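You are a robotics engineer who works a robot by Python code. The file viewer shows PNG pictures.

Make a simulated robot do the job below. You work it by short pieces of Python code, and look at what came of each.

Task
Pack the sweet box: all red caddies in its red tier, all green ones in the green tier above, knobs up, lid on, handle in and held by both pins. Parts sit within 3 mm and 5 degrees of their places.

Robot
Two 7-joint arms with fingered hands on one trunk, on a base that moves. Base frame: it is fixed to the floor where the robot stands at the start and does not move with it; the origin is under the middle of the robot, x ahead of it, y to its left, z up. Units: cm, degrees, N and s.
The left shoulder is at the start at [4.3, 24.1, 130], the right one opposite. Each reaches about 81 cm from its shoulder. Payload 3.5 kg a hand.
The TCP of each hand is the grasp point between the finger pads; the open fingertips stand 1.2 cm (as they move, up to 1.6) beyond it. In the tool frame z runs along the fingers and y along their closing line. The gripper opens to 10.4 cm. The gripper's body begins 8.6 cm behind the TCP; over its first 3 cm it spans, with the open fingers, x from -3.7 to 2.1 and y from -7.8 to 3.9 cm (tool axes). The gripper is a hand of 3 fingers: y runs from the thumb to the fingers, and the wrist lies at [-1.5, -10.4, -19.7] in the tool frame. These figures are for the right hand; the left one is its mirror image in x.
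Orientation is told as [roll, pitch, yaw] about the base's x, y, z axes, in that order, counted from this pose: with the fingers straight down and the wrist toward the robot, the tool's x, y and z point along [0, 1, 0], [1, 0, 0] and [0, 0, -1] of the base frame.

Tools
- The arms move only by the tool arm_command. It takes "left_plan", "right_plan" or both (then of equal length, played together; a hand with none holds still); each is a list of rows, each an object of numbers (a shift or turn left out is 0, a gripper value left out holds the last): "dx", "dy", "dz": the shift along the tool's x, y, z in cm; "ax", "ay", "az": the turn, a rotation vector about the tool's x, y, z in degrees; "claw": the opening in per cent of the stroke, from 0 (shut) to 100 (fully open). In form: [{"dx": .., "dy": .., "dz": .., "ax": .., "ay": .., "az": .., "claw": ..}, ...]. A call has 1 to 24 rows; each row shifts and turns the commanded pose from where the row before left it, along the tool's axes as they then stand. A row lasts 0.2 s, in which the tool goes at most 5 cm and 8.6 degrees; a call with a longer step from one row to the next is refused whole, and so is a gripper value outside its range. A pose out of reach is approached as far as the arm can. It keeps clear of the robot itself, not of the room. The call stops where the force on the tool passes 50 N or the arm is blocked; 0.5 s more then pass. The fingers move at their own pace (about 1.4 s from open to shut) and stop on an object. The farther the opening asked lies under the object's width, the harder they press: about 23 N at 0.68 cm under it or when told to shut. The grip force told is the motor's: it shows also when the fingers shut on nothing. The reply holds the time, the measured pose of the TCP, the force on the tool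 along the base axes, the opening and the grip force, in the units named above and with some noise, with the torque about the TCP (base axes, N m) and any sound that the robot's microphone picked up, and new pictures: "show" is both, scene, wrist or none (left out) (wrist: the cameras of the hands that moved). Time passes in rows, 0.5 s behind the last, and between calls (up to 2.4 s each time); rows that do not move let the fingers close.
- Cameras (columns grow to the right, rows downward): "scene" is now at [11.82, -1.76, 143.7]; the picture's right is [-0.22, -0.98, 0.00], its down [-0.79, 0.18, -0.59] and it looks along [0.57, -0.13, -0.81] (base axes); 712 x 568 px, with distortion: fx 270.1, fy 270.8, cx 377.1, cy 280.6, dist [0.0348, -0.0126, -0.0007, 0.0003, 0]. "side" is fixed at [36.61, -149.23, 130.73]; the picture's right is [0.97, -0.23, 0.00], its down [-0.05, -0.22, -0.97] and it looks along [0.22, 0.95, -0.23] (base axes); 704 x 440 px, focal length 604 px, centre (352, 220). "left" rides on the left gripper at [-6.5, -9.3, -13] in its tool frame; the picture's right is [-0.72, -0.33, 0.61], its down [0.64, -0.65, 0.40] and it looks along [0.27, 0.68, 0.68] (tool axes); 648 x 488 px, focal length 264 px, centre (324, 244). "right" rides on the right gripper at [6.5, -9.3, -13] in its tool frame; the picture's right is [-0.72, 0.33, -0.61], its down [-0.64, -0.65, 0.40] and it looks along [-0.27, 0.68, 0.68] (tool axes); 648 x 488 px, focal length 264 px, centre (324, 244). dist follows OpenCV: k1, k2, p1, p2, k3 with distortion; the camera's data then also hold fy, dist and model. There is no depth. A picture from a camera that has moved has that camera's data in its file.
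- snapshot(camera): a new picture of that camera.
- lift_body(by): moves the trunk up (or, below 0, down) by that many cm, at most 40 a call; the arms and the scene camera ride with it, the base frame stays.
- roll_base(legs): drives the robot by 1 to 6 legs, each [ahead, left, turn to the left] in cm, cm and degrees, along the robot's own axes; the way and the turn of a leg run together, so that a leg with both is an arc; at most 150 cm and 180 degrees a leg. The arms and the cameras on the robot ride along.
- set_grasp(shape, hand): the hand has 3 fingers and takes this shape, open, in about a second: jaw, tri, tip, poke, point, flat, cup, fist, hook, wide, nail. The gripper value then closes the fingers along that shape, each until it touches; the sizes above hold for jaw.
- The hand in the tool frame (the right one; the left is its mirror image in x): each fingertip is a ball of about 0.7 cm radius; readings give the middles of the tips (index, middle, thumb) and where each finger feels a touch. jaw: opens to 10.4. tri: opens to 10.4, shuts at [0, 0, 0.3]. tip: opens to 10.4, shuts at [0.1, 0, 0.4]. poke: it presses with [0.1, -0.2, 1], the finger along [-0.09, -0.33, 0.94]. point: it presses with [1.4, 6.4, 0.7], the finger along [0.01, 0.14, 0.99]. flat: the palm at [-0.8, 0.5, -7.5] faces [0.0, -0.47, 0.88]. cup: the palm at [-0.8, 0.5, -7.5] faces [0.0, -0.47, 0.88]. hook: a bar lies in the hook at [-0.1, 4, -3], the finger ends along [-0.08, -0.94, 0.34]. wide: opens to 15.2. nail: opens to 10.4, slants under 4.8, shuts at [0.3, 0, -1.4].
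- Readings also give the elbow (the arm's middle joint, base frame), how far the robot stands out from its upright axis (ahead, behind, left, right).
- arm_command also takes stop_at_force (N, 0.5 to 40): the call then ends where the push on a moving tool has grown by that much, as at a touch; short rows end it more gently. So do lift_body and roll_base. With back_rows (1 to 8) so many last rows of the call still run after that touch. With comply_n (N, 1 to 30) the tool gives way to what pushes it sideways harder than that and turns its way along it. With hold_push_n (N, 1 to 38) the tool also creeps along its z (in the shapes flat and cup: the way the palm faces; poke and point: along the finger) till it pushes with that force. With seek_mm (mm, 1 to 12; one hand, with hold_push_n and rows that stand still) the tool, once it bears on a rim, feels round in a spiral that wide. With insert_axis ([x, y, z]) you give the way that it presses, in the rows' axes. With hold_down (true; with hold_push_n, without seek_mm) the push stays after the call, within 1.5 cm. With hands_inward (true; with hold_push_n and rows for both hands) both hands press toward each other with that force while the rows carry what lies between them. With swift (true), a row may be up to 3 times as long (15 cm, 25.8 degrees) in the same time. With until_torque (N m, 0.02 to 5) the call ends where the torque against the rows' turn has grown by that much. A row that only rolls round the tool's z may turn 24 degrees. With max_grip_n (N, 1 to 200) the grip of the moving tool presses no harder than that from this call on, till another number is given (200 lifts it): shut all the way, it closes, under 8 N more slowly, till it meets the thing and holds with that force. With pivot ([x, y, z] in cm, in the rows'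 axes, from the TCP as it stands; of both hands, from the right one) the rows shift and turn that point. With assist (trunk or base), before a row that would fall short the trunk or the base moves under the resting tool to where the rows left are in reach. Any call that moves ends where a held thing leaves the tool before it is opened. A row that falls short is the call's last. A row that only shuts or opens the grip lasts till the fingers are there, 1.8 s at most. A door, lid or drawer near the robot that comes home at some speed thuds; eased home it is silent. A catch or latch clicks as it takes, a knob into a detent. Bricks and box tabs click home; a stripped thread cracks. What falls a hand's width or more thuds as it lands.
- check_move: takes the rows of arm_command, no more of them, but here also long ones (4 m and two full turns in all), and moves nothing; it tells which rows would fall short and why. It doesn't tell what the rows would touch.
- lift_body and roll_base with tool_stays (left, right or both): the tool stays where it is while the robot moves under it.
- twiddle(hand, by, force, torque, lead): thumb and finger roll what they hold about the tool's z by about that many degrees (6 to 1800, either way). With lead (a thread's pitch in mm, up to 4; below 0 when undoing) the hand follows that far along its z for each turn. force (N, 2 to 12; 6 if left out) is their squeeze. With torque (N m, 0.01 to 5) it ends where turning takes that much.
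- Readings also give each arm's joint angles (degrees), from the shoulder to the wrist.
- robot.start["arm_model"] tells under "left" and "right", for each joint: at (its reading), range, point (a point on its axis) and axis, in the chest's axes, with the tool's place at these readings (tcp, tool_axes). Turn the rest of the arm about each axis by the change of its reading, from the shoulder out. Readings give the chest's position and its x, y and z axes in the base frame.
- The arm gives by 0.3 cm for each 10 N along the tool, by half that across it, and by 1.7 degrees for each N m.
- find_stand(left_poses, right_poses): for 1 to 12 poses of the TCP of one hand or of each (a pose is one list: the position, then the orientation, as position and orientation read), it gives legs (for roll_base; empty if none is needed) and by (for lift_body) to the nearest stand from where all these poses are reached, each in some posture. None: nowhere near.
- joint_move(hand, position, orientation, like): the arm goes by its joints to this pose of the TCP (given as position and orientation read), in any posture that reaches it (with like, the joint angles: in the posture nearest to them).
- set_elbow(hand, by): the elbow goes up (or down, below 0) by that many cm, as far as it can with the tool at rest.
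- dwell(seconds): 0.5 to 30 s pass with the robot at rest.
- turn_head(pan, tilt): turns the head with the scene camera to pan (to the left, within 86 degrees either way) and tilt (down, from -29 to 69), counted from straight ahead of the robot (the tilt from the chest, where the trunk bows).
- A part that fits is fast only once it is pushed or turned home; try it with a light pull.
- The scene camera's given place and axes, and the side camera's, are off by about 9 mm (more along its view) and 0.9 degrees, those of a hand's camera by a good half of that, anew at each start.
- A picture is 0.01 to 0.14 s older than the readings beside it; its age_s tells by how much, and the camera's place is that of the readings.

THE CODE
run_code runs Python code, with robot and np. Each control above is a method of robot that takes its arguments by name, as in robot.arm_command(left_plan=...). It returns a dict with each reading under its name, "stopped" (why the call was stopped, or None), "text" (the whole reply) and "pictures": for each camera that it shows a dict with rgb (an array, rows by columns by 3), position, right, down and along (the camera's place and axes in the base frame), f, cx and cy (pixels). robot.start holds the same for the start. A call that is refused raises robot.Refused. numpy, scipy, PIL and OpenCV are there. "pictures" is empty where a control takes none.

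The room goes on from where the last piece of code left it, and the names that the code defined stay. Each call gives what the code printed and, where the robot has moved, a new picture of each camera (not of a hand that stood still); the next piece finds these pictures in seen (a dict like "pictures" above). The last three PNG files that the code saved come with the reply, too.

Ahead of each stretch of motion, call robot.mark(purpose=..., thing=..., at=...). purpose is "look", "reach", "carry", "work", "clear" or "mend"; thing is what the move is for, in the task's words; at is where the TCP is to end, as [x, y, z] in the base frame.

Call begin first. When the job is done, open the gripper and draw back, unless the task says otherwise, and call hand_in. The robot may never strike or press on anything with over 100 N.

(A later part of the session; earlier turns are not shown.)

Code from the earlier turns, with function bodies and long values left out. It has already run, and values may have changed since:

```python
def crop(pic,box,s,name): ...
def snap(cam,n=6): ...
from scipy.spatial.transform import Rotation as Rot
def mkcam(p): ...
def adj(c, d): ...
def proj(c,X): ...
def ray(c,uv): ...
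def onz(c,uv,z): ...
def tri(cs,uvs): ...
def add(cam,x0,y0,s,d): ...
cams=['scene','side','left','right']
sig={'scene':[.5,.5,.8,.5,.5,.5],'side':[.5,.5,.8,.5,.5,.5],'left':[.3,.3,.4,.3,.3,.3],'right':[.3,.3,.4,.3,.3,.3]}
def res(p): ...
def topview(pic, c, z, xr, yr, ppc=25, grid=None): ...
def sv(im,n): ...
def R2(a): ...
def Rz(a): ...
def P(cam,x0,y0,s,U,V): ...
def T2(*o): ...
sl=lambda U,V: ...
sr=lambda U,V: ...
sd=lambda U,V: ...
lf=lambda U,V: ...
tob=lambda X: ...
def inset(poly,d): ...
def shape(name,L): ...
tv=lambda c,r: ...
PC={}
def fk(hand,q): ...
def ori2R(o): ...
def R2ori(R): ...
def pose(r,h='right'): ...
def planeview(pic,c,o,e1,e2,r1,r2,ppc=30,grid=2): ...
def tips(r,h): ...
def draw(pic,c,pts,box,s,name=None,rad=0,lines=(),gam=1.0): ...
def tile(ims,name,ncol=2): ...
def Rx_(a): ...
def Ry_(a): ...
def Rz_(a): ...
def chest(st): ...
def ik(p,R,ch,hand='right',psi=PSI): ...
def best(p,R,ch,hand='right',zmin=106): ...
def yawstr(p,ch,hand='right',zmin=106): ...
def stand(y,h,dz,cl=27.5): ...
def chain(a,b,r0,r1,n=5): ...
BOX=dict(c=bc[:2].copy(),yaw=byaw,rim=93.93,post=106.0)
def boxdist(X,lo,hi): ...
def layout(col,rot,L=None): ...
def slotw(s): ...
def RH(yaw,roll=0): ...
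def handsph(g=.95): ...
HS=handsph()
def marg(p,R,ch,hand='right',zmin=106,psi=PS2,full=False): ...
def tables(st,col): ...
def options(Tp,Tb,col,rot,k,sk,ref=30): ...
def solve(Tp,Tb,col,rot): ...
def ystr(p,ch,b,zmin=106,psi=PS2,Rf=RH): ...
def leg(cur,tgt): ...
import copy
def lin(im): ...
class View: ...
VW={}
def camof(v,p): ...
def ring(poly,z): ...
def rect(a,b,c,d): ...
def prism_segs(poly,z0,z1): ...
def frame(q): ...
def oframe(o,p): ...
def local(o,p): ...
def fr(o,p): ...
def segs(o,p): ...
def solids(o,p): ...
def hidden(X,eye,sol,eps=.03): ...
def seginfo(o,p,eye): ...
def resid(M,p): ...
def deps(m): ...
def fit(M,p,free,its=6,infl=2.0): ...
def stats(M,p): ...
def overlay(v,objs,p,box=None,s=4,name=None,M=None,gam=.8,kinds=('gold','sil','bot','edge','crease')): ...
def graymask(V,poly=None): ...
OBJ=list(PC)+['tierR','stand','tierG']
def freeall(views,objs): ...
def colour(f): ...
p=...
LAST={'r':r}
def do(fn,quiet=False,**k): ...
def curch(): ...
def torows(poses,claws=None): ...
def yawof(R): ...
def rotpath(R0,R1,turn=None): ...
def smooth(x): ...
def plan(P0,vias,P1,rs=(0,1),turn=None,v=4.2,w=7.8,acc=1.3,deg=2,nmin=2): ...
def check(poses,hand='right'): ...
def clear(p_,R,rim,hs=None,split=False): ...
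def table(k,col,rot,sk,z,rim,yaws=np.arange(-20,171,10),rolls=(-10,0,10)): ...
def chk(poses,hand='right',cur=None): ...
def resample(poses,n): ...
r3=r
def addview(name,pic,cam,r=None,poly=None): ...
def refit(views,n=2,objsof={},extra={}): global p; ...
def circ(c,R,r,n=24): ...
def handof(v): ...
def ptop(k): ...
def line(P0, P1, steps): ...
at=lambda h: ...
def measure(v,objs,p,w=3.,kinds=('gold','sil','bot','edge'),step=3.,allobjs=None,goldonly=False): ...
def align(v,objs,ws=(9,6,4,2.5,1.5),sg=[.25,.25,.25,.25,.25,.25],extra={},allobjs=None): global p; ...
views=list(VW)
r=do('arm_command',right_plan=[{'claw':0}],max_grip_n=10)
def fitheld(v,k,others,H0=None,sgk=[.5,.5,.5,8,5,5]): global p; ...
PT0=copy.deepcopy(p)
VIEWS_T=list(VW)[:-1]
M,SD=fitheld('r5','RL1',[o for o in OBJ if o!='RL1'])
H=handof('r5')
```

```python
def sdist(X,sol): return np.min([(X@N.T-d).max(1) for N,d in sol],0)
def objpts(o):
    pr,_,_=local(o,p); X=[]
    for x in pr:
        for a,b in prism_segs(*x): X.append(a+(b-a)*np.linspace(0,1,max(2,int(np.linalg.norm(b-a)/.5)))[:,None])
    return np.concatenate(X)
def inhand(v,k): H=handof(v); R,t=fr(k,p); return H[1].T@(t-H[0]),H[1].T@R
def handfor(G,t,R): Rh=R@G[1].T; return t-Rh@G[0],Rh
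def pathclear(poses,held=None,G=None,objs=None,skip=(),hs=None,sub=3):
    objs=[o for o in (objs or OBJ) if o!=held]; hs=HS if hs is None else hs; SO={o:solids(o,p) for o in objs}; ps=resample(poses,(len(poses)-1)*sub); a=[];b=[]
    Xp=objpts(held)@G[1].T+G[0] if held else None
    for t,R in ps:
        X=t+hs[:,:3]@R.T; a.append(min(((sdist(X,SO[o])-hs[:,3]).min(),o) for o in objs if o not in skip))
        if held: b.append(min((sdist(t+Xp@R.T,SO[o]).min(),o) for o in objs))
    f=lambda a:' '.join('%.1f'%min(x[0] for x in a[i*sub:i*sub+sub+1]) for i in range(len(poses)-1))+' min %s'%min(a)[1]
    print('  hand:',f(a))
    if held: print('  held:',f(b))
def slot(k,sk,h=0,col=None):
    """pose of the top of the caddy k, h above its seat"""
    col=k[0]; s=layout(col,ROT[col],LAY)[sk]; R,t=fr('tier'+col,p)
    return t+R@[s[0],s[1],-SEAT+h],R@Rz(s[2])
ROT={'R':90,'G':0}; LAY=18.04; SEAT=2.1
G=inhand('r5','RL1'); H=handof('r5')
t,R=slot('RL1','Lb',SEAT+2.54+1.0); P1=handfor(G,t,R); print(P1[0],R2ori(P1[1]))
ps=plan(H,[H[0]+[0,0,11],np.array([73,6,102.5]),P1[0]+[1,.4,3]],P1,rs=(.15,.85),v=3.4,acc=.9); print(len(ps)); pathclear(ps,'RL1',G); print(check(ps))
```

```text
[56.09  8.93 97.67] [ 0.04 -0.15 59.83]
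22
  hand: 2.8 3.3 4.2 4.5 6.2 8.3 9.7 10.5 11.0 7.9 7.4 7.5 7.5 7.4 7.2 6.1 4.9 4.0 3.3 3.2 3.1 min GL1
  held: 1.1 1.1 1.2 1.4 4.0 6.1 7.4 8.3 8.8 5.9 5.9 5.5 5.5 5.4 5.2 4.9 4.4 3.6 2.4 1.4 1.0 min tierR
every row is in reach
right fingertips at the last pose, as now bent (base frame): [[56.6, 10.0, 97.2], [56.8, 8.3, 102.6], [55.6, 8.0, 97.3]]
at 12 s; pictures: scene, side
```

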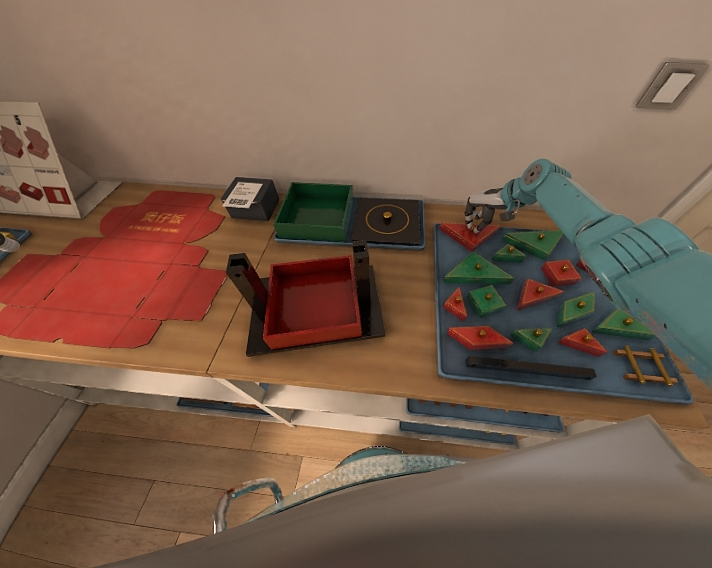

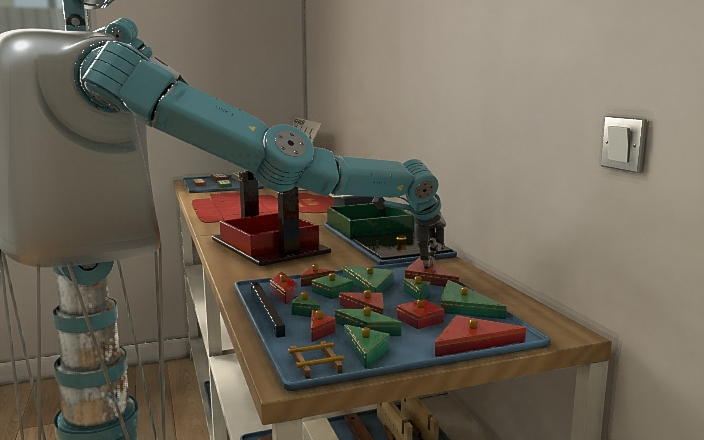

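```python
def setheld(v,k,G):
    H=handof(v); R=H[1]@G[1]; t=H[0]+H[1]@G[0]; setpose(k,t,R)
def setpose(k,t,R):
    z=R[:,2]; ax=np.cross([0,0,1],z); rv=ax/(np.linalg.norm(ax)+1e-12)*np.arccos(np.clip(z[2],-1,1)); Y=Rot.from_rotvec(-rv).as_matrix()@R
    p[k]=np.r_[t,np.degrees(np.arctan2(Y[1,0],Y[0,0])),np.degrees(rv[:2])]
NV=[5]
def look(k=None,G=None,objs=None,n=6,sgk=[.2,.2,.2,3,4,4],poly=None,extra={}):
    """hand camera picture; fits the view, and the held (or aimed-at) thing k"""
    global p
    NV[0]+=1; v='r%d'%NV[0]; addview(v,snap('right',n),'right',LAST['r'],poly); objs=objs or OBJ; oth=[o for o in objs if o!=k]
    if k is None: M,SD=align(v,oth,extra=extra)
    else:
        if G is not None: setheld(v,k,G)
        elif len(p[k])!=6: setpose(k,*fr(k,p)[::-1])
        M,SD=align(v,objs,ws=(9,6,4,2.5,1.5,1.5),extra={k:(p[k].copy(),sgk),**extra})
    H=handof(v); print(v,stats(M,p),'dv',p['v_'+v],'hand',H[0],R2ori(H[1]))
    print('   ',' '.join('%s:%d/%.2f'%(m['o'],len(x),np.median(np.abs(x))) for m,x in zip(M,resid(M,p))))
    if k: g=inhand(v,k); print('   ',k,p[k],'sd',SD[k],'in hand',g[0])
    return v
robot.mark(purpose='carry',thing='large red caddy',at=P1[0].round(1).tolist())
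up=plan(H,[],(H[0]+[0,0,4.5],H[1]),acc=.9)
r=do('arm_command',right_plan=torows(up))
v=look('RL1',G)
overlay(v,OBJ,p,(100,160,420,488),3.5,'a.png');
```

```text
arm_command t 13.2 stop None | [82.05, -28.89, 94.86] [-0.3, -0.2, 46.1] F [0.8, -0.6, -1.7] open 0.89 grip 9.8 
   q [55.6, 35.9, -31.2, 45.8, 65.0, -57.7, -33.4] elb [48.73, -44.05, 116.65] tips [[0.09, 1.09, 0.4], [-0.88, -0.35, -5.78], [0.07, -1.3, 0.43]] chest [10.67, -17.04, 130.28]
   > right_touch: [[0.14, 0.65, 0.44], -, [0.02, -0.78, 0.36]]
   > right joints allow a turn about the tool's z of: [100.0, -10.0]
r6 r6/edge:380,0.20 r6/gold:248,0.07 dv [-0.05  0.03  0.09  0.28 -0.09  0.18] hand [ 82.05 -28.82  95.11] [-0.03 -0.46 46.19]
    GL2:197/0.09 RL1:282/0.12 GL1:37/0.13 GS1:45/0.41 tierG:67/0.17
    RL1 [  81.92  -28.77   94.38 -171.69   -0.72    0.12] sd [0.02 0.01 0.03 0.09 0.13 0.24] in hand [ 0.13 -0.07  0.73]
at 13 s; pictures: scene, right, side, a.png
```

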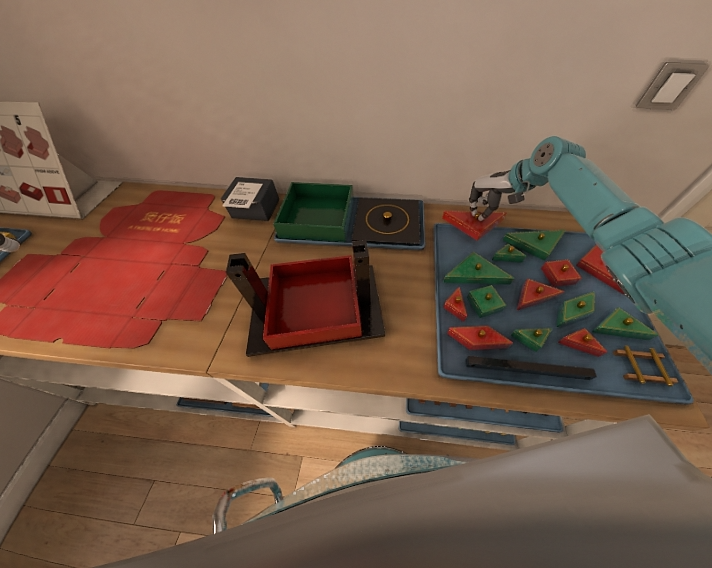

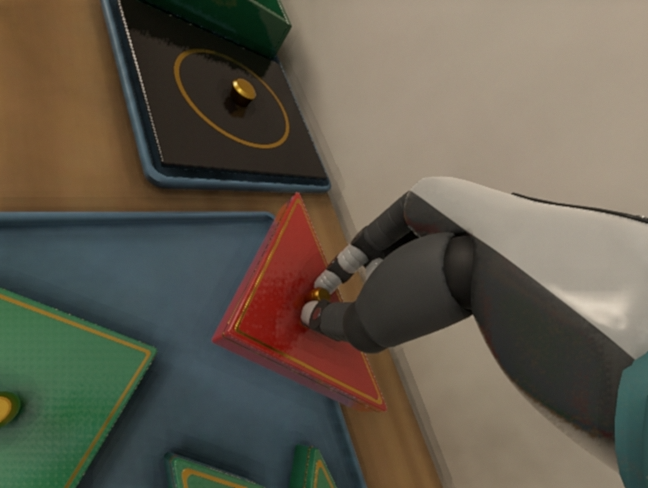

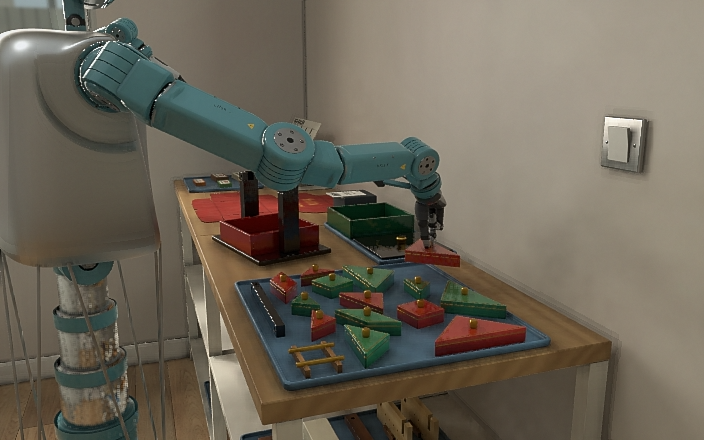

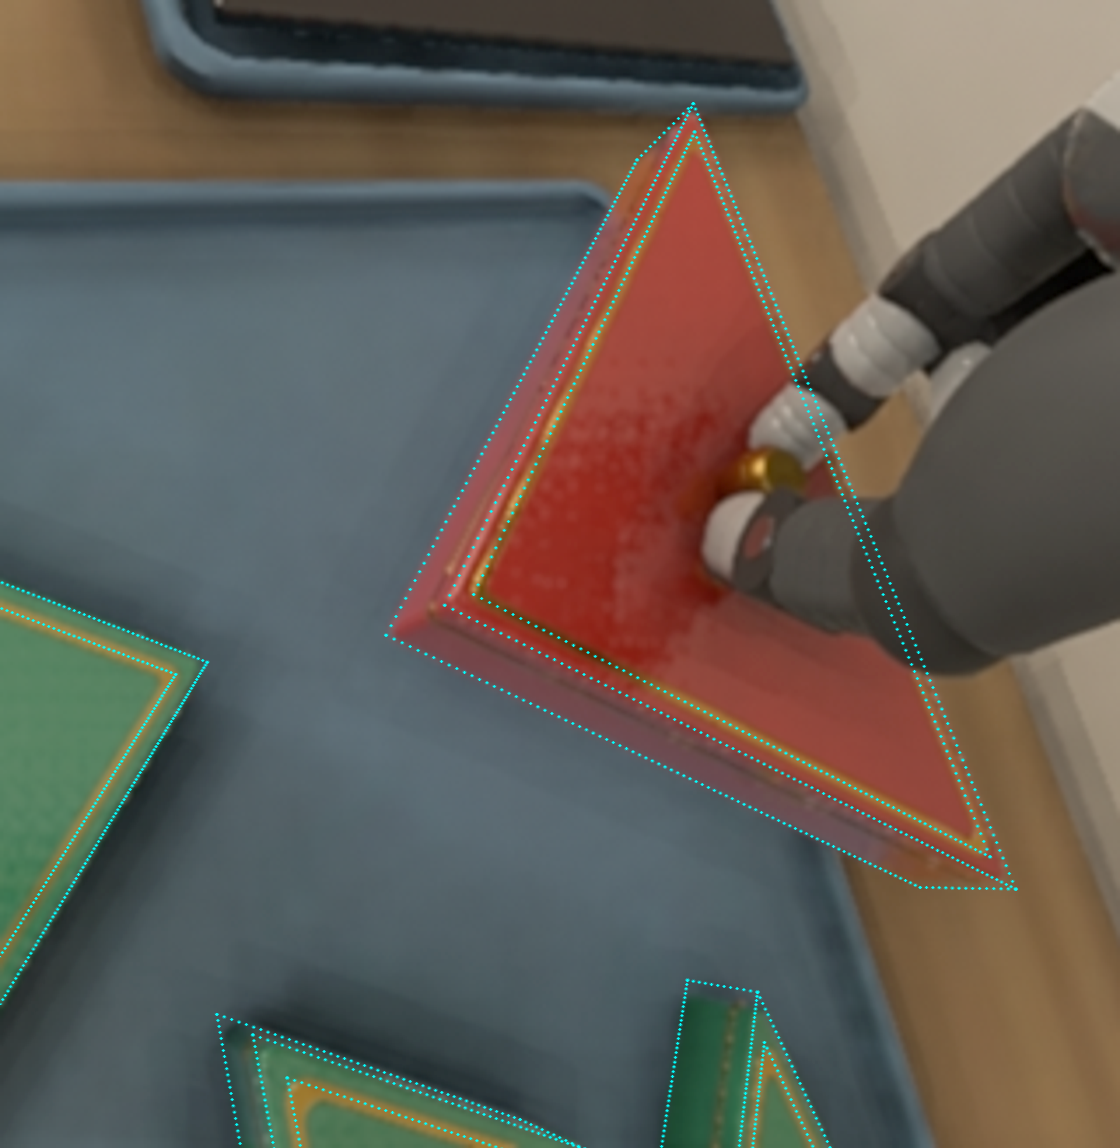

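```python
G=inhand(v,'RL1'); H=handof(v); P1=handfor(G,*slot('RL1','Lb',SEAT+2.54+1.0))
ps=plan(H,[H[0]+[-1,2,6.5],np.array([72,7,102.5]),P1[0]+[1,.4,3]],P1,rs=(.1,.85),v=3.4,acc=.9); print(len(ps)); pathclear(ps,'RL1',G)
r=do('arm_command',right_plan=torows(ps))
def rel(k,col=None):
    col=col or k[0]; R,t=fr('tier'+col,p); Rk,tk=fr(k,p); Q=R.T@Rk
    return np.r_[R.T@(tk-t),np.degrees(np.arctan2(Q[1,0],Q[0,0])),np.degrees(-Q[1,2]),np.degrees(Q[0,2])]
v=look('RL1',G); print(rel('RL1'),layout('R',90,LAY)['Lb'])
overlay(v,OBJ,p,(0,0,480,488),2.6,'a.png');
```

```text
21
  hand: 4.3 4.7 5.8 7.4 8.9 9.9 10.5 10.7 7.6 7.4 7.4 7.4 7.4 7.2 6.1 4.8 3.9 3.1 3.1 2.9 min stand
  held: 2.1 2.5 3.6 5.1 6.6 7.7 8.4 8.8 5.8 5.8 5.5 5.5 5.5 5.3 5.0 4.5 3.6 2.4 1.4 1.0 min tierR
arm_command t 17.5 stop None | [56.2, 9.12, 97.38] [0.2, -0.7, 58.5] F [-0.6, -0.2, -0.8] open 0.89 grip 9.9 
   q [54.8, 3.5, -55.6, 75.7, 30.3, -68.5, 21.0] elb [44.66, -27.37, 112.14] tips [[0.07, 1.02, 0.36], [-0.88, -0.35, -5.78], [0.07, -1.3, 0.43]] chest [10.51, -17.03, 130.1]
   > right_touch: [[0.01, 0.68, 0.38], -, [-0.05, -0.81, 0.31]]
   > right joints allow a turn about the tool's z of: [80.0, -60.0]
r7 r7/edge:614,0.20 r7/gold:124,0.08 dv [-0.02 -0.01 -0.05 -0.05  0.03 -0.03] hand [56.23  9.13 97.45] [ 0.04 -0.66 58.35]
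    RL1:270/0.11 tierR:241/0.23 stand:192/0.20 tierG:35/0.25
    RL1 [  56.09    9.14   96.75 -158.4    -0.67    0.2 ] sd [0.02 0.02 0.03 0.1  0.16 0.21] in hand [ 0.12 -0.07  0.71]
[   6.24    0.1     3.37 -179.39   -0.55    0.42] [  6.01  -0.   180.  ]
at 18 s; pictures: scene, right, side, a.png
```

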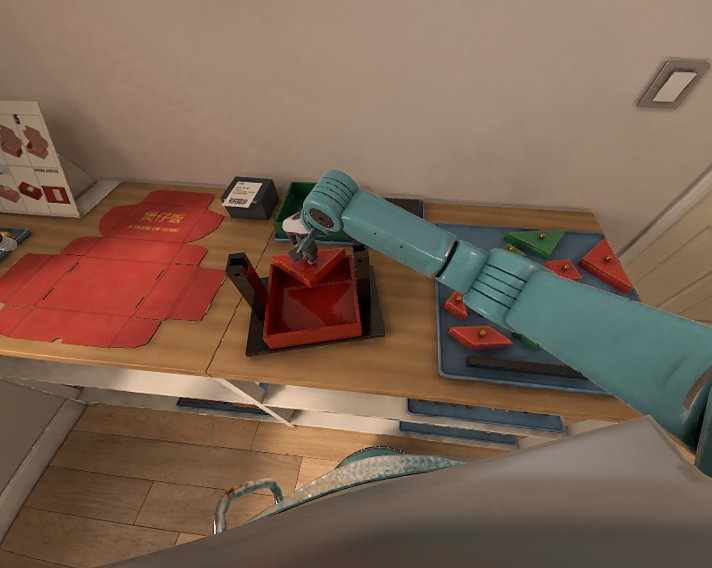

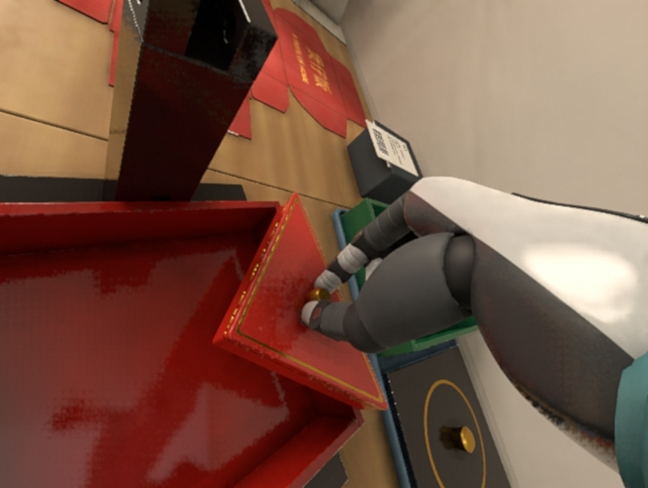

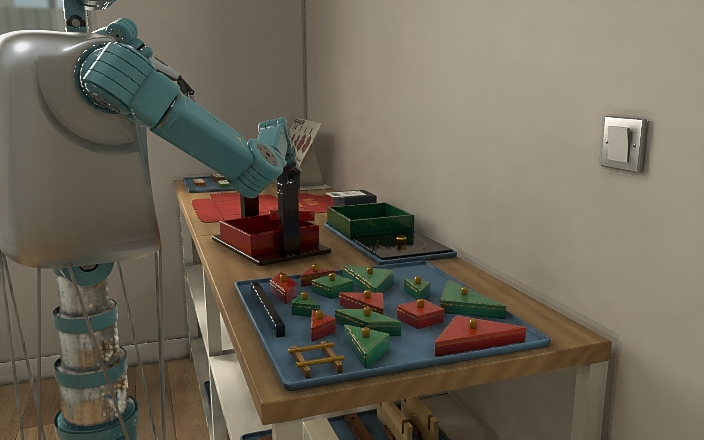

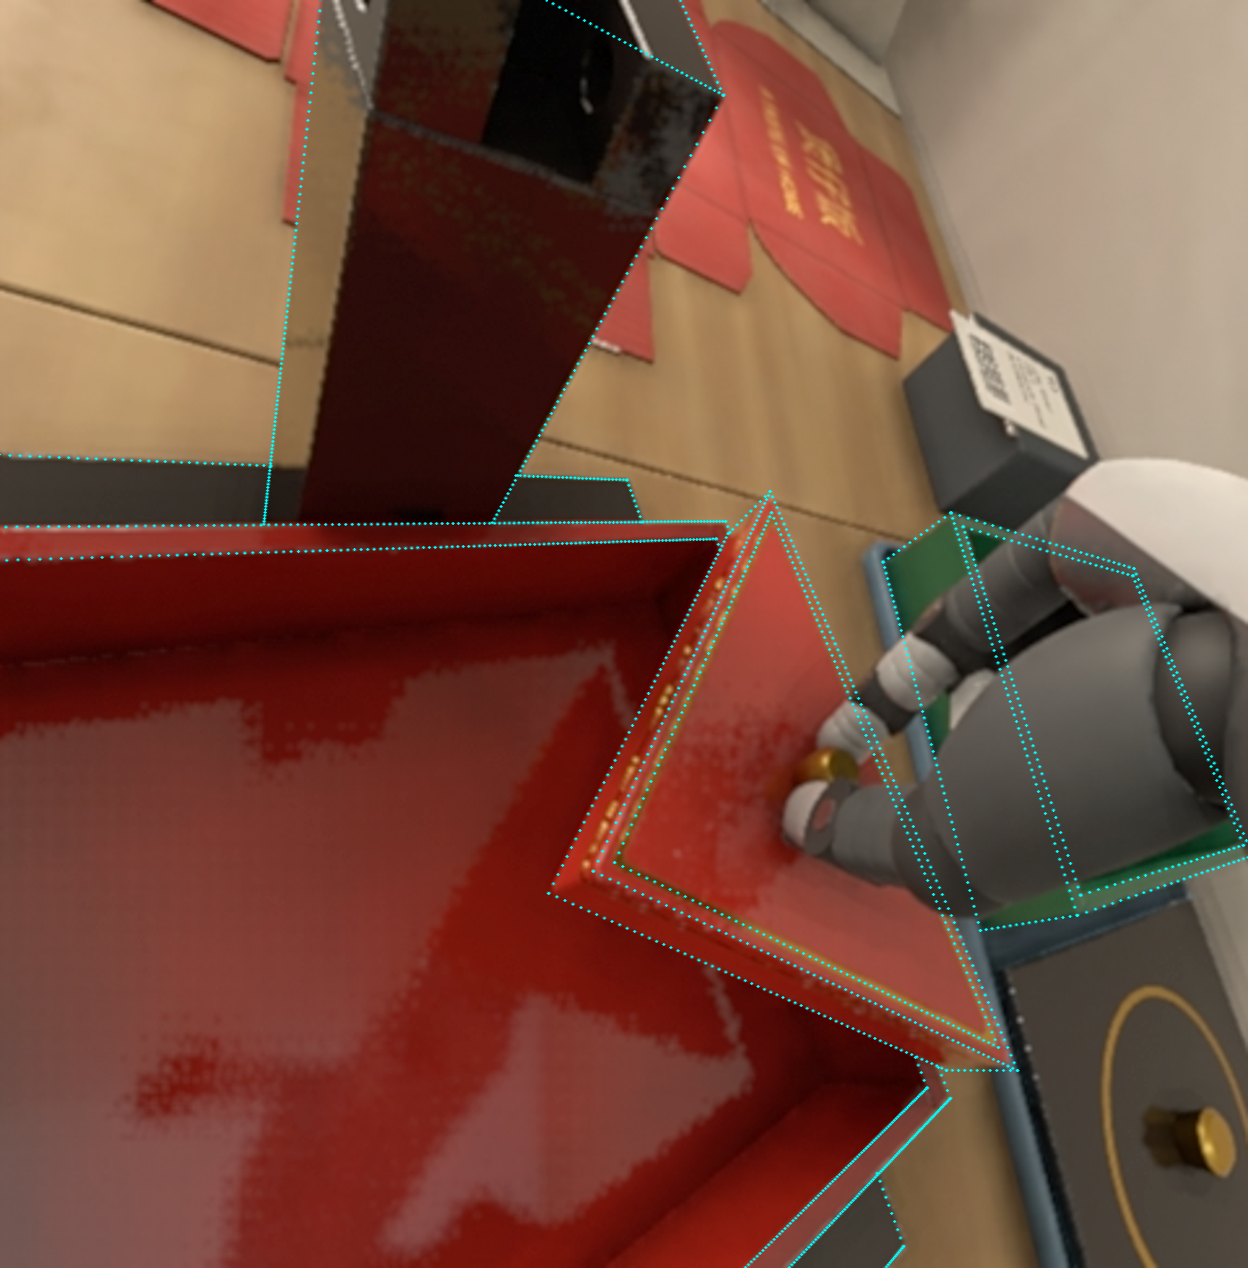

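```python
MS={}; FREE={}
_cur=p['RL1'].copy(); p['RL1']=PT0['RL1'].copy()
for v_ in VIEWS_T: MS[v_]=measure(v_,[o for o in OBJ if not(o=='GS1' and v_ in('right3','r4'))],p,1.5,allobjs=OBJ)
def rename(M,k,new):
    for m in M:
        if m['o']==k: m['o']=new
    p[new]=p[k].copy()
for k in list(PC):
    for v_ in MS: rename(MS[v_],k,k+'@0')
    FREE[k+'@0']=(None,[1,1,10])
for v_ in MS: rename(MS[v_],'tierG','tierG@0')
FREE['tierG@0']=(None,[1,1,1,3])
p['RL1']=_cur
def keep(v,moved=(),objs=None):
    M=measure(v,objs or OBJ,p,1.5,allobjs=OBJ)
    for k in {m['o'] for m in M}:
        if k in moved: rename(M,k,k+'@'+v); FREE[k+'@'+v]=(None,[.5,.5,.5,5,5,5][:len(p[k])])
        elif k+'@0' in FREE and k not in GONE:
            for m in M:
                if m['o']==k: m['o']=k+'@0'
        elif k not in('tierR','stand'): M=[m for m in M if m['o']!=k]
    MS[v]=M
GONE={'RL1'}
def glob(Lprior=None):
    global p
    F=dict(FREE); F.update(dim=(None,[.5,.1,.2,.3]),ztray=(None,1),tdim=(None,[.3,.3,.3,0]),tierR=(None,[1,1,1,3]),sdim=(None,.4))
    if Lprior: F['dim']=(np.r_[Lprior,p['dim'][1:]],[.01,.1,.2,.3])
    for c in cams: F['m_'+c]=(np.zeros(6),sig[c])
    for v in MS:
        if 'v_'+v in p: F['v_'+v]=(np.zeros(6),[.09,.09,.09,.11,.11,.11])
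    p,SD=fit([m for v in MS for m in MS[v]],p,F,its=6)
    for k in list(PC)+['tierG']:
        if k not in GONE: p[k]=p[k+'@0'].copy()
    for k in ('dim','ztray','tdim','tierR','sdim','m_right'): print(k,p[k],SD[k])
    BOX.update(c=p['tierR'][:2].copy(),yaw=p['tierR'][3],rim=p['tierR'][2],post=p['tierR'][2]+p['sdim'][3])
keep('r7',['RL1']); glob(); p['RL1']=p['RL1@r7'].copy(); print(rel('RL1'),inhand('r7','RL1')[0])
def psiof(r,hand='right'):
    Q,mg,el=ik(*pose(r,hand),curch(),hand,np.radians(np.arange(-180,180,1.))); e=np.abs((Q-r[hand+'_joint angles']+180)%360-180).sum(-1); i=np.unravel_index(e.argmin(),e.shape); return i[0],i[1]-180.
def armsph(q,ch,hand='right'):
    _,_,pts,ax=fk(hand,q); pts=pts@ch[1].T+ch[0]; ax=ax@ch[1].T; W=pts[5]; E=pts[3]
    s=chain(E,W,4.8,3.6,10)+chain(W-ax[5]*2,W+ax[5]*2,4.0,4.0,3)+chain(E-ax[3]*2,E+ax[3]*2,5.2,5.2,2)
    return np.array(s)
def armclear(P,dpsi=(0,10,20),objs=None):
    b,ps=psiof(LAST['r']); sol=[s for o in (objs or OBJ) for s in solids(o,p)]; o=ik(*P,curch(),'right',np.radians(ps+np.array(dpsi,float)))
    if o is None: print('out of reach'); return
    Q,mg,el=o; out=[]
    for i in range(len(dpsi)):
        s=armsph(Q[b,i],curch()); out.append('psi %d elbz %.0f m%d clear %.1f'%(ps+dpsi[i],el[i,2],mg[b,i],(sdist(s[:,:3],sol)-s[:,3]).min()))
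    print('  arm:','; '.join(out))
G=inhand('r7','RL1'); P1=handfor(G,*slot('RL1','Lb',0)); armclear(P1,(-20,0,10,20)); print(psiof(LAST['r']),psiof(r3))
pathclear(plan(handof('r7'),[],P1),'RL1',G)
```

```text
dim [17.93  0.1   0.41  2.55] [0.06 0.01 0.01 0.02]
ztray [89.8] [0.19]
tdim [9.73 9.05 5.25 0.  ] [0.02 0.02 0.03 0.  ]
tierR [50.31  6.83 93.38 20.97] [0.1  0.1  0.19 0.09]
sdim [ 2.16 10.05 12.76 12.25 10.14 14.96 -5.41] [0.01 0.02 0.02 0.03 0.02 0.03 0.02]
m_right [-0.06 -0.23 -0.17 -0.07  0.21 -0.28] [0.14 0.12 0.16 0.08 0.07 0.08]
[   6.23    0.09    3.37 -179.37   -0.51    0.44] [ 0.14 -0.08  0.7 ]
  arm: psi -65 elbz 114 m30 clear 1.2; psi -45 elbz 110 m26 clear 1.4; psi -35 elbz 109 m22 clear 1.4; psi -25 elbz 108 m18 clear 1.2
(np.int64(0), np.float64(-45.0)) (np.int64(0), np.float64(-47.0))
  hand: 2.6 1.3 0.7 -0.1 -0.5 min stand
  held: 0.3 -0.1 -0.1 0.0 0.1 min tierR
at 18 s; pictures: none, as the robot has not moved
```

```python
c=camof('r7',p); R,t=fr('tierR',p)
def onplane(c,uv,o,n): d=ray(c,uv); return c['t']+d*((o-c['t'])@n/(d@n))
for U in [(20,663),(200,650),(450,622)]: print(R.T@(onplane(c,np.array(U)/2.6,t+R[:,1]*9.05,R[:,1])-t))
for U in [(760,1120),(640,1225)]: print(R.T@(onplane(c,np.array(U)/2.6,t-R[:,1]*9.05,R[:,1])-t))
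HS[np.argmax(HS[:,3]),3]=4.2
def seatpose(k,sk,G,h,du=(0,0),da=0):
    t,R=slot(k,sk,h); Rt=fr('tier'+k[0],p)[0]; return handfor(G,t+Rt@[du[0],du[1],0],R@Rz(da))
def ease(a,b,n): return [a+(b-a)*x for x in smooth(np.linspace(0,1,n+1))[1:]*.6+.4*np.linspace(0,1,n+1)[1:]]
H=handof('r7'); h0=rel('RL1')[2]+SEAT
ps=[H]+[seatpose('RL1','Lb',G,h,(du,0)) for h,du in [(h0-.15,-.15),(h0-.5,-.15),(4.3,-.15),(3.4,-.15),(2.4,-.12),(1.5,-.06),(.9,0),(.6,0)]]
pathclear(ps,'RL1',G)
robot.mark(purpose='carry',thing='large red caddy',at=seatpose('RL1','Lb',G,0)[0].round(1).tolist())
r=do('arm_command',right_plan=torows(ps),stop_at_force=4)
v=look('RL1',G); print(rel('RL1'))
overlay(v,OBJ,p,(0,0,480,488),2.6,'a.png');
```

```text
[-6.96  9.05 -4.73]
[-4.01  9.05 -5.04]
[ 1.78  9.05 -4.86]
[ 6.96 -9.05 -5.95]
[ 2.42 -9.05 -5.53]
  hand: 2.8 2.4 1.9 1.1 0.9 0.7 0.4 0.1 min stand
  held: 0.7 0.3 0.3 0.3 0.3 0.2 0.1 0.1 min tierR
arm_command t 20.1 stop None | [56.14, 9.02, 92.72] [0.5, -1.4, 57.9] F [0.5, 0.2, -1.1] open 0.89 grip 9.7 
   q [50.7, 3.2, -56.8, 71.5, 27.5, -61.1, 20.5] elb [43.22, -27.77, 110.21] tips [[0.07, 1.02, 0.36], [-0.88, -0.35, -5.78], [0.07, -1.3, 0.43]] chest [10.51, -17.03, 130.1]
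   > right_touch: [[0.07, 0.56, 0.43], -, [0.02, -0.81, 0.25]]
   > right joints allow a turn about the tool's z of: [80.0, -60.0]
r8 r8/edge:700,0.26 r8/gold:113,0.12 dv [-0.06 -0.09  0.1  -0.16 -0.03 -0.2 ] hand [56.17  8.98 92.72] [ 0.31 -1.4  57.95]
    RL1:274/0.16 tierR:352/0.33 stand:162/0.19 tierG:25/0.40
    RL1 [  56.02    8.99   92.03 -159.16   -0.14   -0.38] sd [0.02 0.01 0.03 0.1  0.17 0.2 ] in hand [ 0.13 -0.08  0.69]
[  6.1   -0.02  -1.35 179.87  -0.26  -0.31]
at 20 s; pictures: scene, right, side, a.png
```

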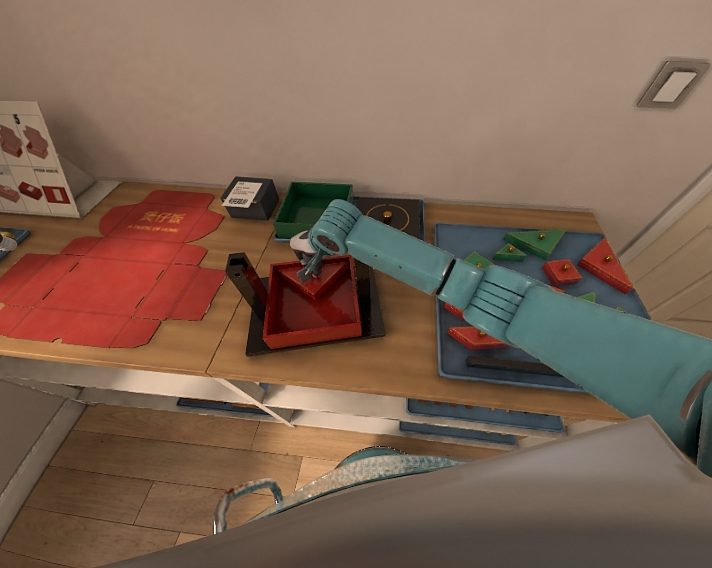

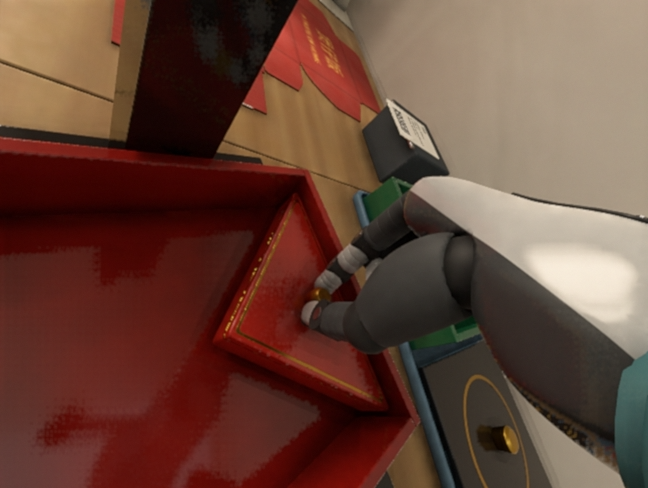

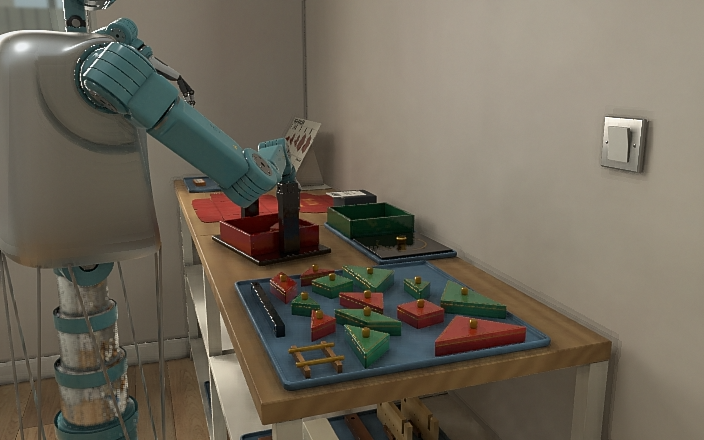

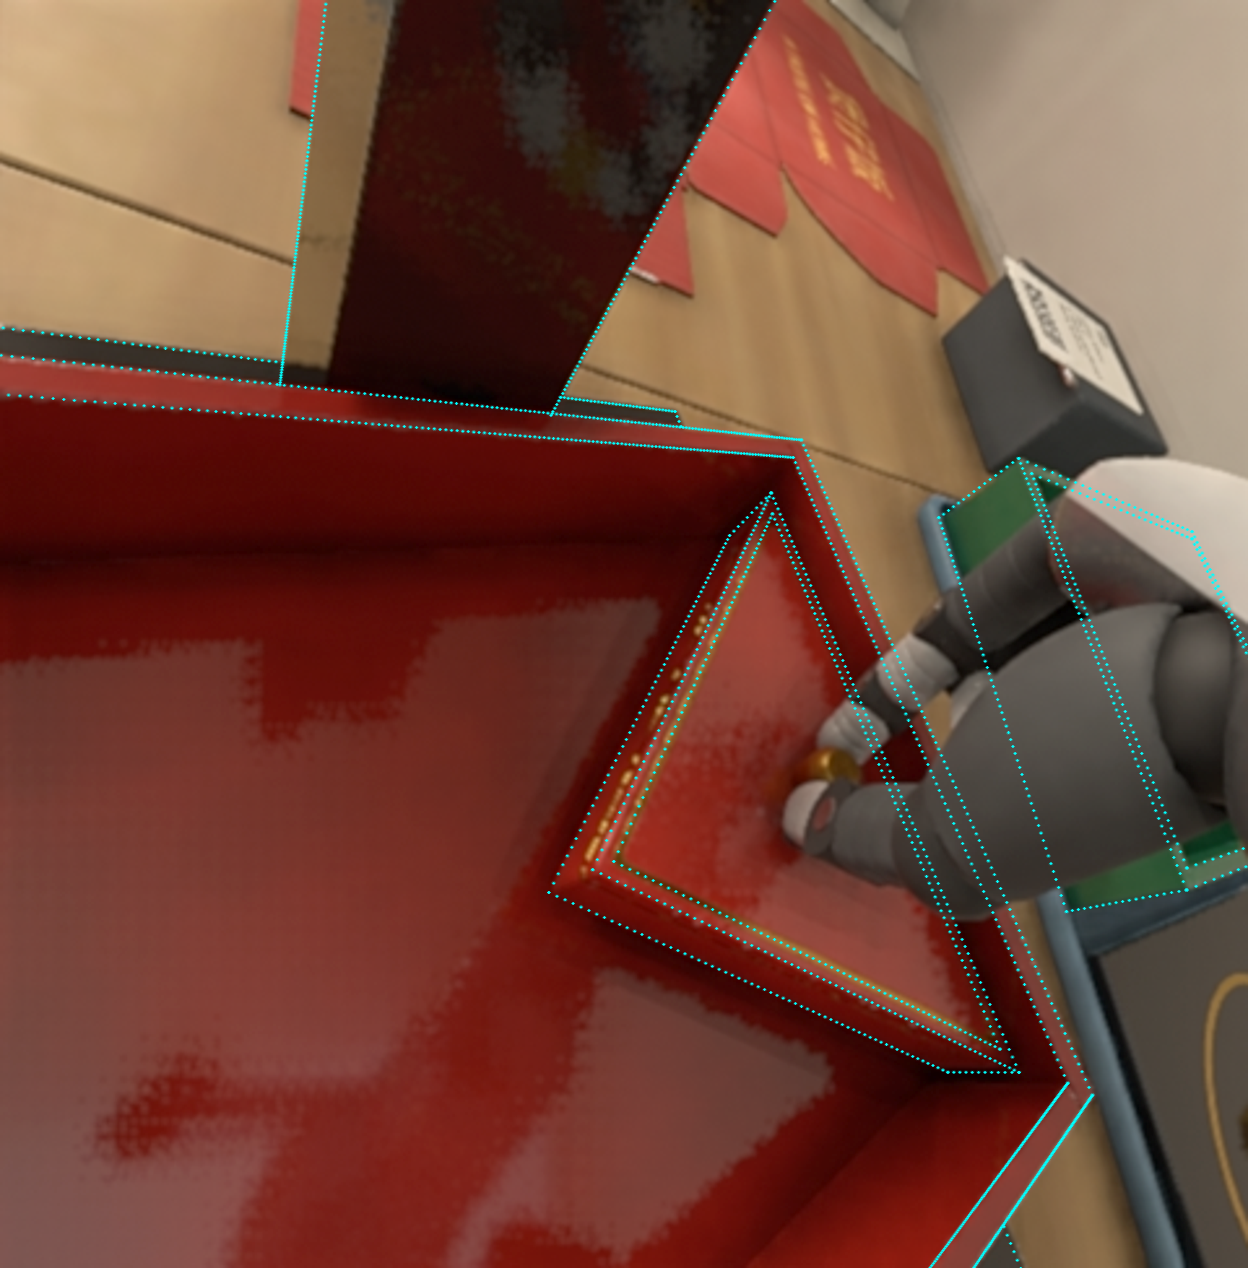

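```python
H=handof(v); X=H[0]+HS[:,:3]@H[1].T; d=sdist(X,solids('stand',p))-HS[:,3]; i=np.argsort(d)[:4]; print(np.c_[HS[i],d[i]])
armclear(H,(0,))
SL=snap('left',4); crop(SL,(400,0,648,200),5,'a.png'); crop(snap('side',3),(220,120,340,240),8,'b.png')
```

```text
[[ -1.51  -8.64 -17.33   4.     0.2 ]
 [ -3.76  -7.76 -13.99   1.     1.02]
 [ -2.81  -8.52 -13.42   1.     1.34]
 [ -4.11  -6.72 -14.77   1.     1.36]]
  arm: psi -44 elbz 111 m26 clear 2.0
at 20 s; pictures: a.png, b.png
```

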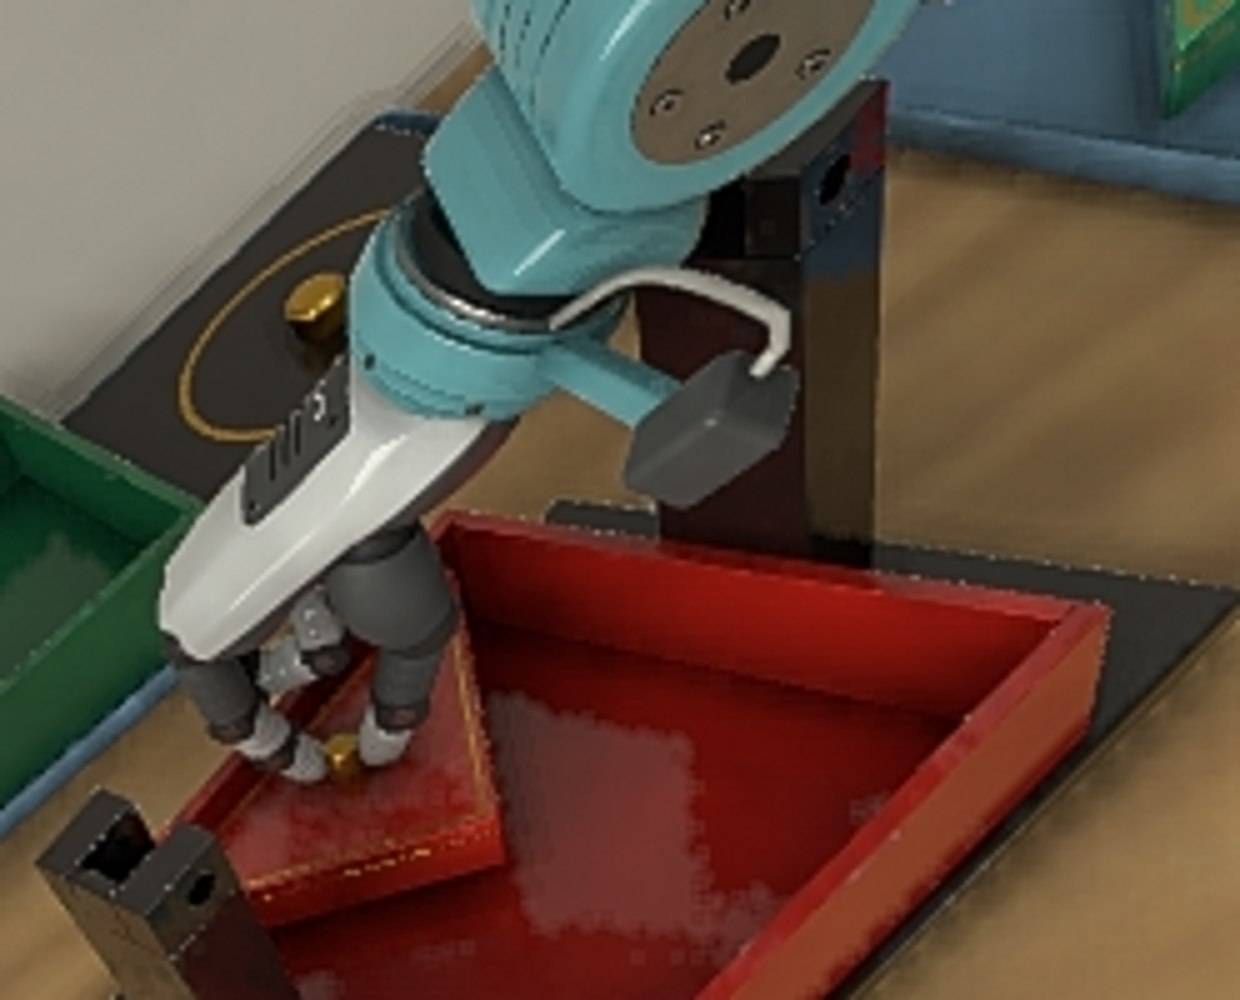

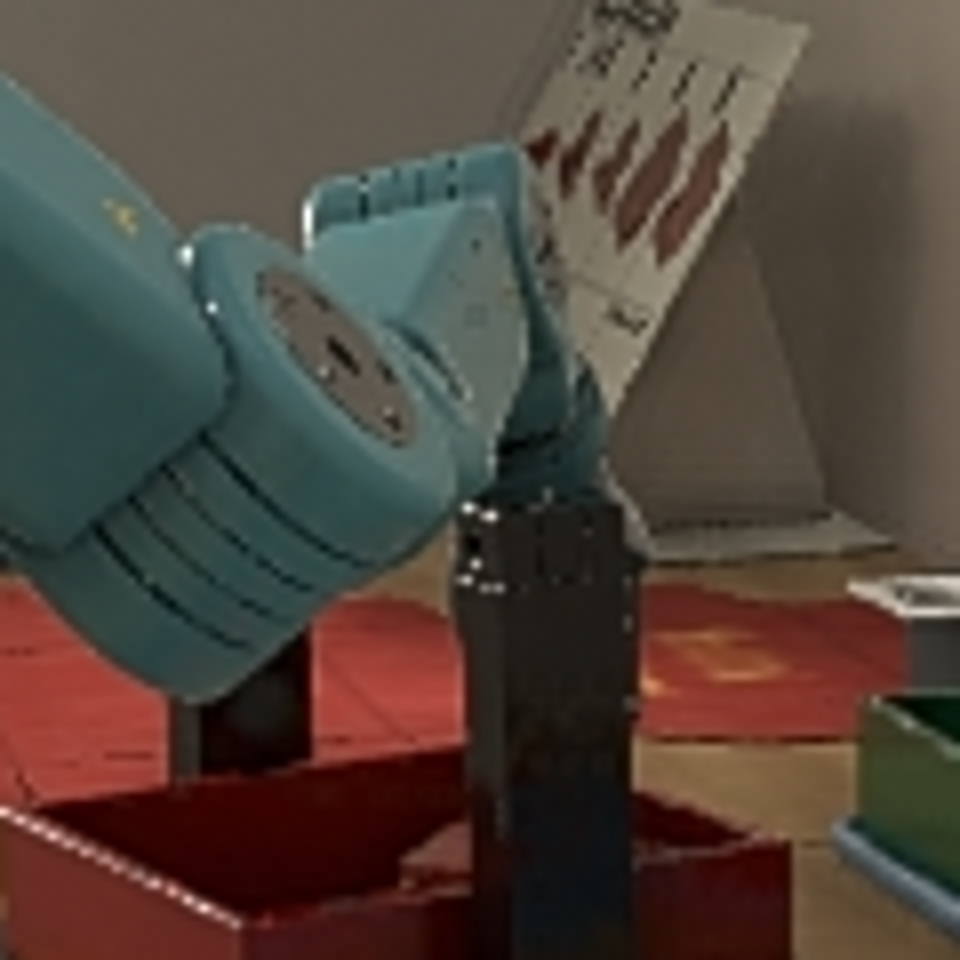

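```python
i=np.where((HS[:,3]==4.0))[0]; HS[i,3]=3.4
G=inhand(v,'RL1'); H=handof(v); h0=rel('RL1')[2]+SEAT
ps=[H]+[seatpose('RL1','Lb',G,h,(.04,0)) for h in np.r_[h0-.25,h0-.5,np.arange(h0-.65,-.65,-.12)]]
r=do('arm_command',right_plan=torows(ps),stop_at_force=2.0)
v=look('RL1',G); print(rel('RL1'))
```

```text
arm_command t 21.9 stop stopped in row 6 (right hand): the force on the tool changed by as much as was asked; the commanded pose now lies on the row's line, as far along as the tool got | [56.01, 8.83, 91.86] [0.5, -1.4, 57.9] F [-0.2, -0.1, 0.2] open 0.89 grip 10.0 
   q [50.1, 3.2, -56.9, 70.7, 27.1, -60.1, 20.3] elb [43.22, -27.99, 110.41] tips [[0.13, 1.07, 0.34], [-0.88, -0.24, -5.88], [0.04, -1.21, 0.33]] chest [10.49, -17.04, 130.1]
   > right_touch: [[0.08, 0.61, 0.39], -, [0.05, -0.85, 0.49]]
   > right joints allow a turn about the tool's z of: [80.0, -60.0]
   > stopped in row 6 (right hand): the force on the tool changed by as much as was asked; the commanded pose now lies on the row's line, as far along as the tool got
r9 r9/edge:633,0.27 r9/gold:119,0.07 dv [-0.16 -0.07 -0.02 -0.12  0.02 -0.13] hand [56.1   8.89 91.96] [ 0.33 -1.36 57.96]
    RL1:226/0.10 tierR:352/0.37 stand:153/0.21 tierG:21/0.51
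    RL1 [  55.88    8.89   91.46 -158.78    0.08   -0.66] sd [0.02 0.01 0.03 0.11 0.16 0.21] in hand [ 0.18 -0.14  0.5 ]
[   5.94   -0.07   -1.92 -179.75   -0.17   -0.64]
at 22 s; pictures: scene, right, side
```

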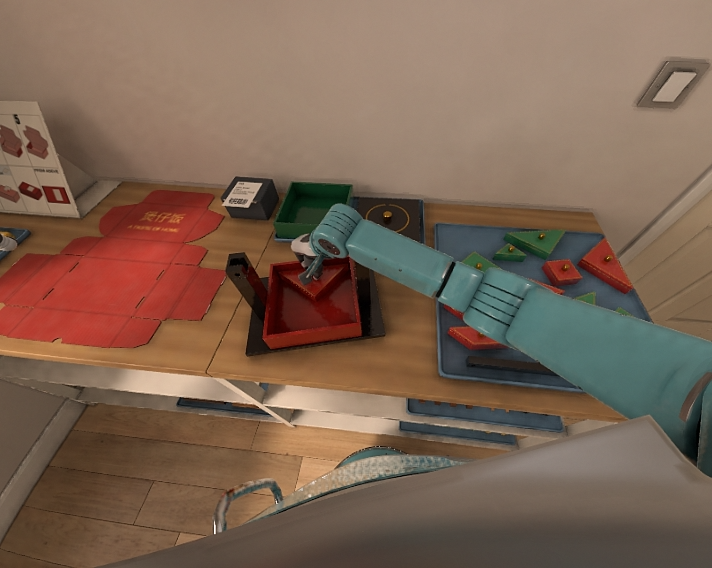

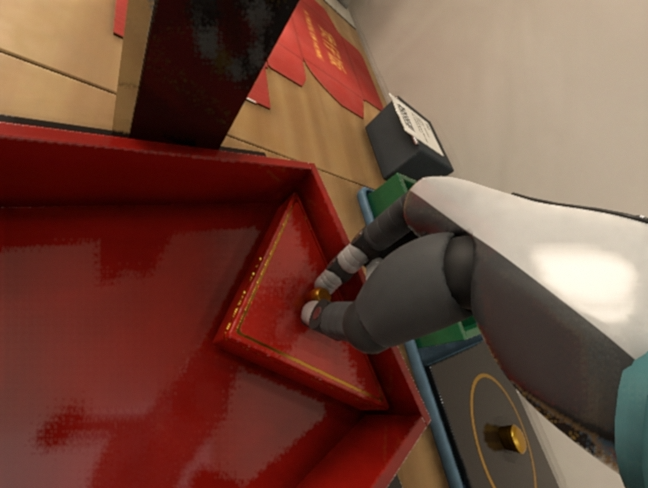

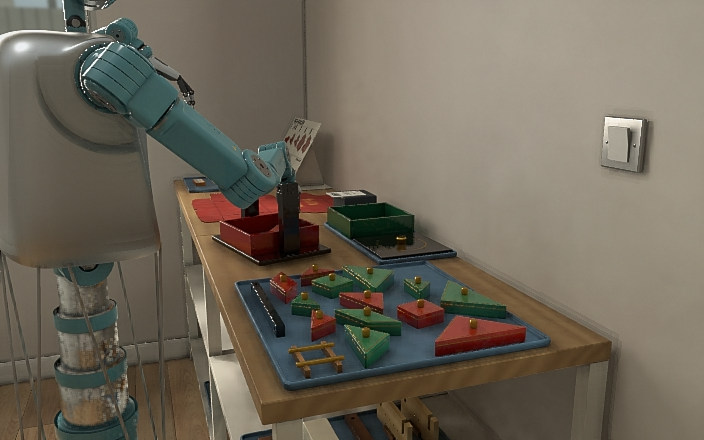

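```python
keep('r9',['RL1']); _c=p['RL1'].copy()
setheld('r8','RL1',G); keep('r8',['RL1']); p['RL1']=_c
glob(); p['RL1']=p['RL1@r9'].copy(); print(rel('RL1'))
def segstats(M,objs=('tierR','stand')):
    for m,x in zip(M,resid(M,p)):
        if m['o'] in objs: print(m['v'],m['o'],' '.join('%d:%d/%.2f'%(i,(m['I']==i).sum(),np.median(x[m['I']==i])) for i in np.unique(m['I'])))
for v_ in ('r7','r8','r9'): segstats(MS[v_])
overlay('r9',OBJ,p,(180,120,450,488),4,'a.png');
```

```text
dim [17.91  0.1   0.41  2.56] [0.06 0.01 0.01 0.02]
ztray [89.84] [0.17]
tdim [9.72 9.04 5.23 0.  ] [0.02 0.01 0.03 0.  ]
tierR [50.32  6.83 93.39 20.98] [0.09 0.09 0.17 0.08]
sdim [ 2.16 10.03 12.75 12.25 10.14 14.96 -5.35] [0.01 0.02 0.02 0.03 0.02 0.02 0.02]
m_right [-0.1  -0.25 -0.16 -0.06  0.24 -0.29] [0.12 0.11 0.14 0.07 0.06 0.07]
[   5.93   -0.08   -1.91 -179.73   -0.03   -0.64]
r7 tierR 0:23/-0.13 1:4/0.81 2:91/-0.19 12:30/-0.15 13:4/0.16 14:89/-0.01
r7 stand 1:9/0.13 9:60/-0.00 11:63/-0.01 25:13/-0.13 26:47/0.28
r8 tierR 0:24/0.53 1:58/0.25 2:101/-0.09 12:23/-0.38 13:55/0.04 14:92/0.11
r8 stand 9:59/0.04 11:47/0.03 25:7/-0.51 26:49/-0.19
r9 tierR 0:23/0.78 1:55/0.21 2:104/-0.07 12:22/-0.34 13:55/0.10 14:93/0.19
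r9 stand 9:56/0.05 11:43/0.03 25:3/-0.33 26:51/-0.23
at 22 s; pictures: a.png
```

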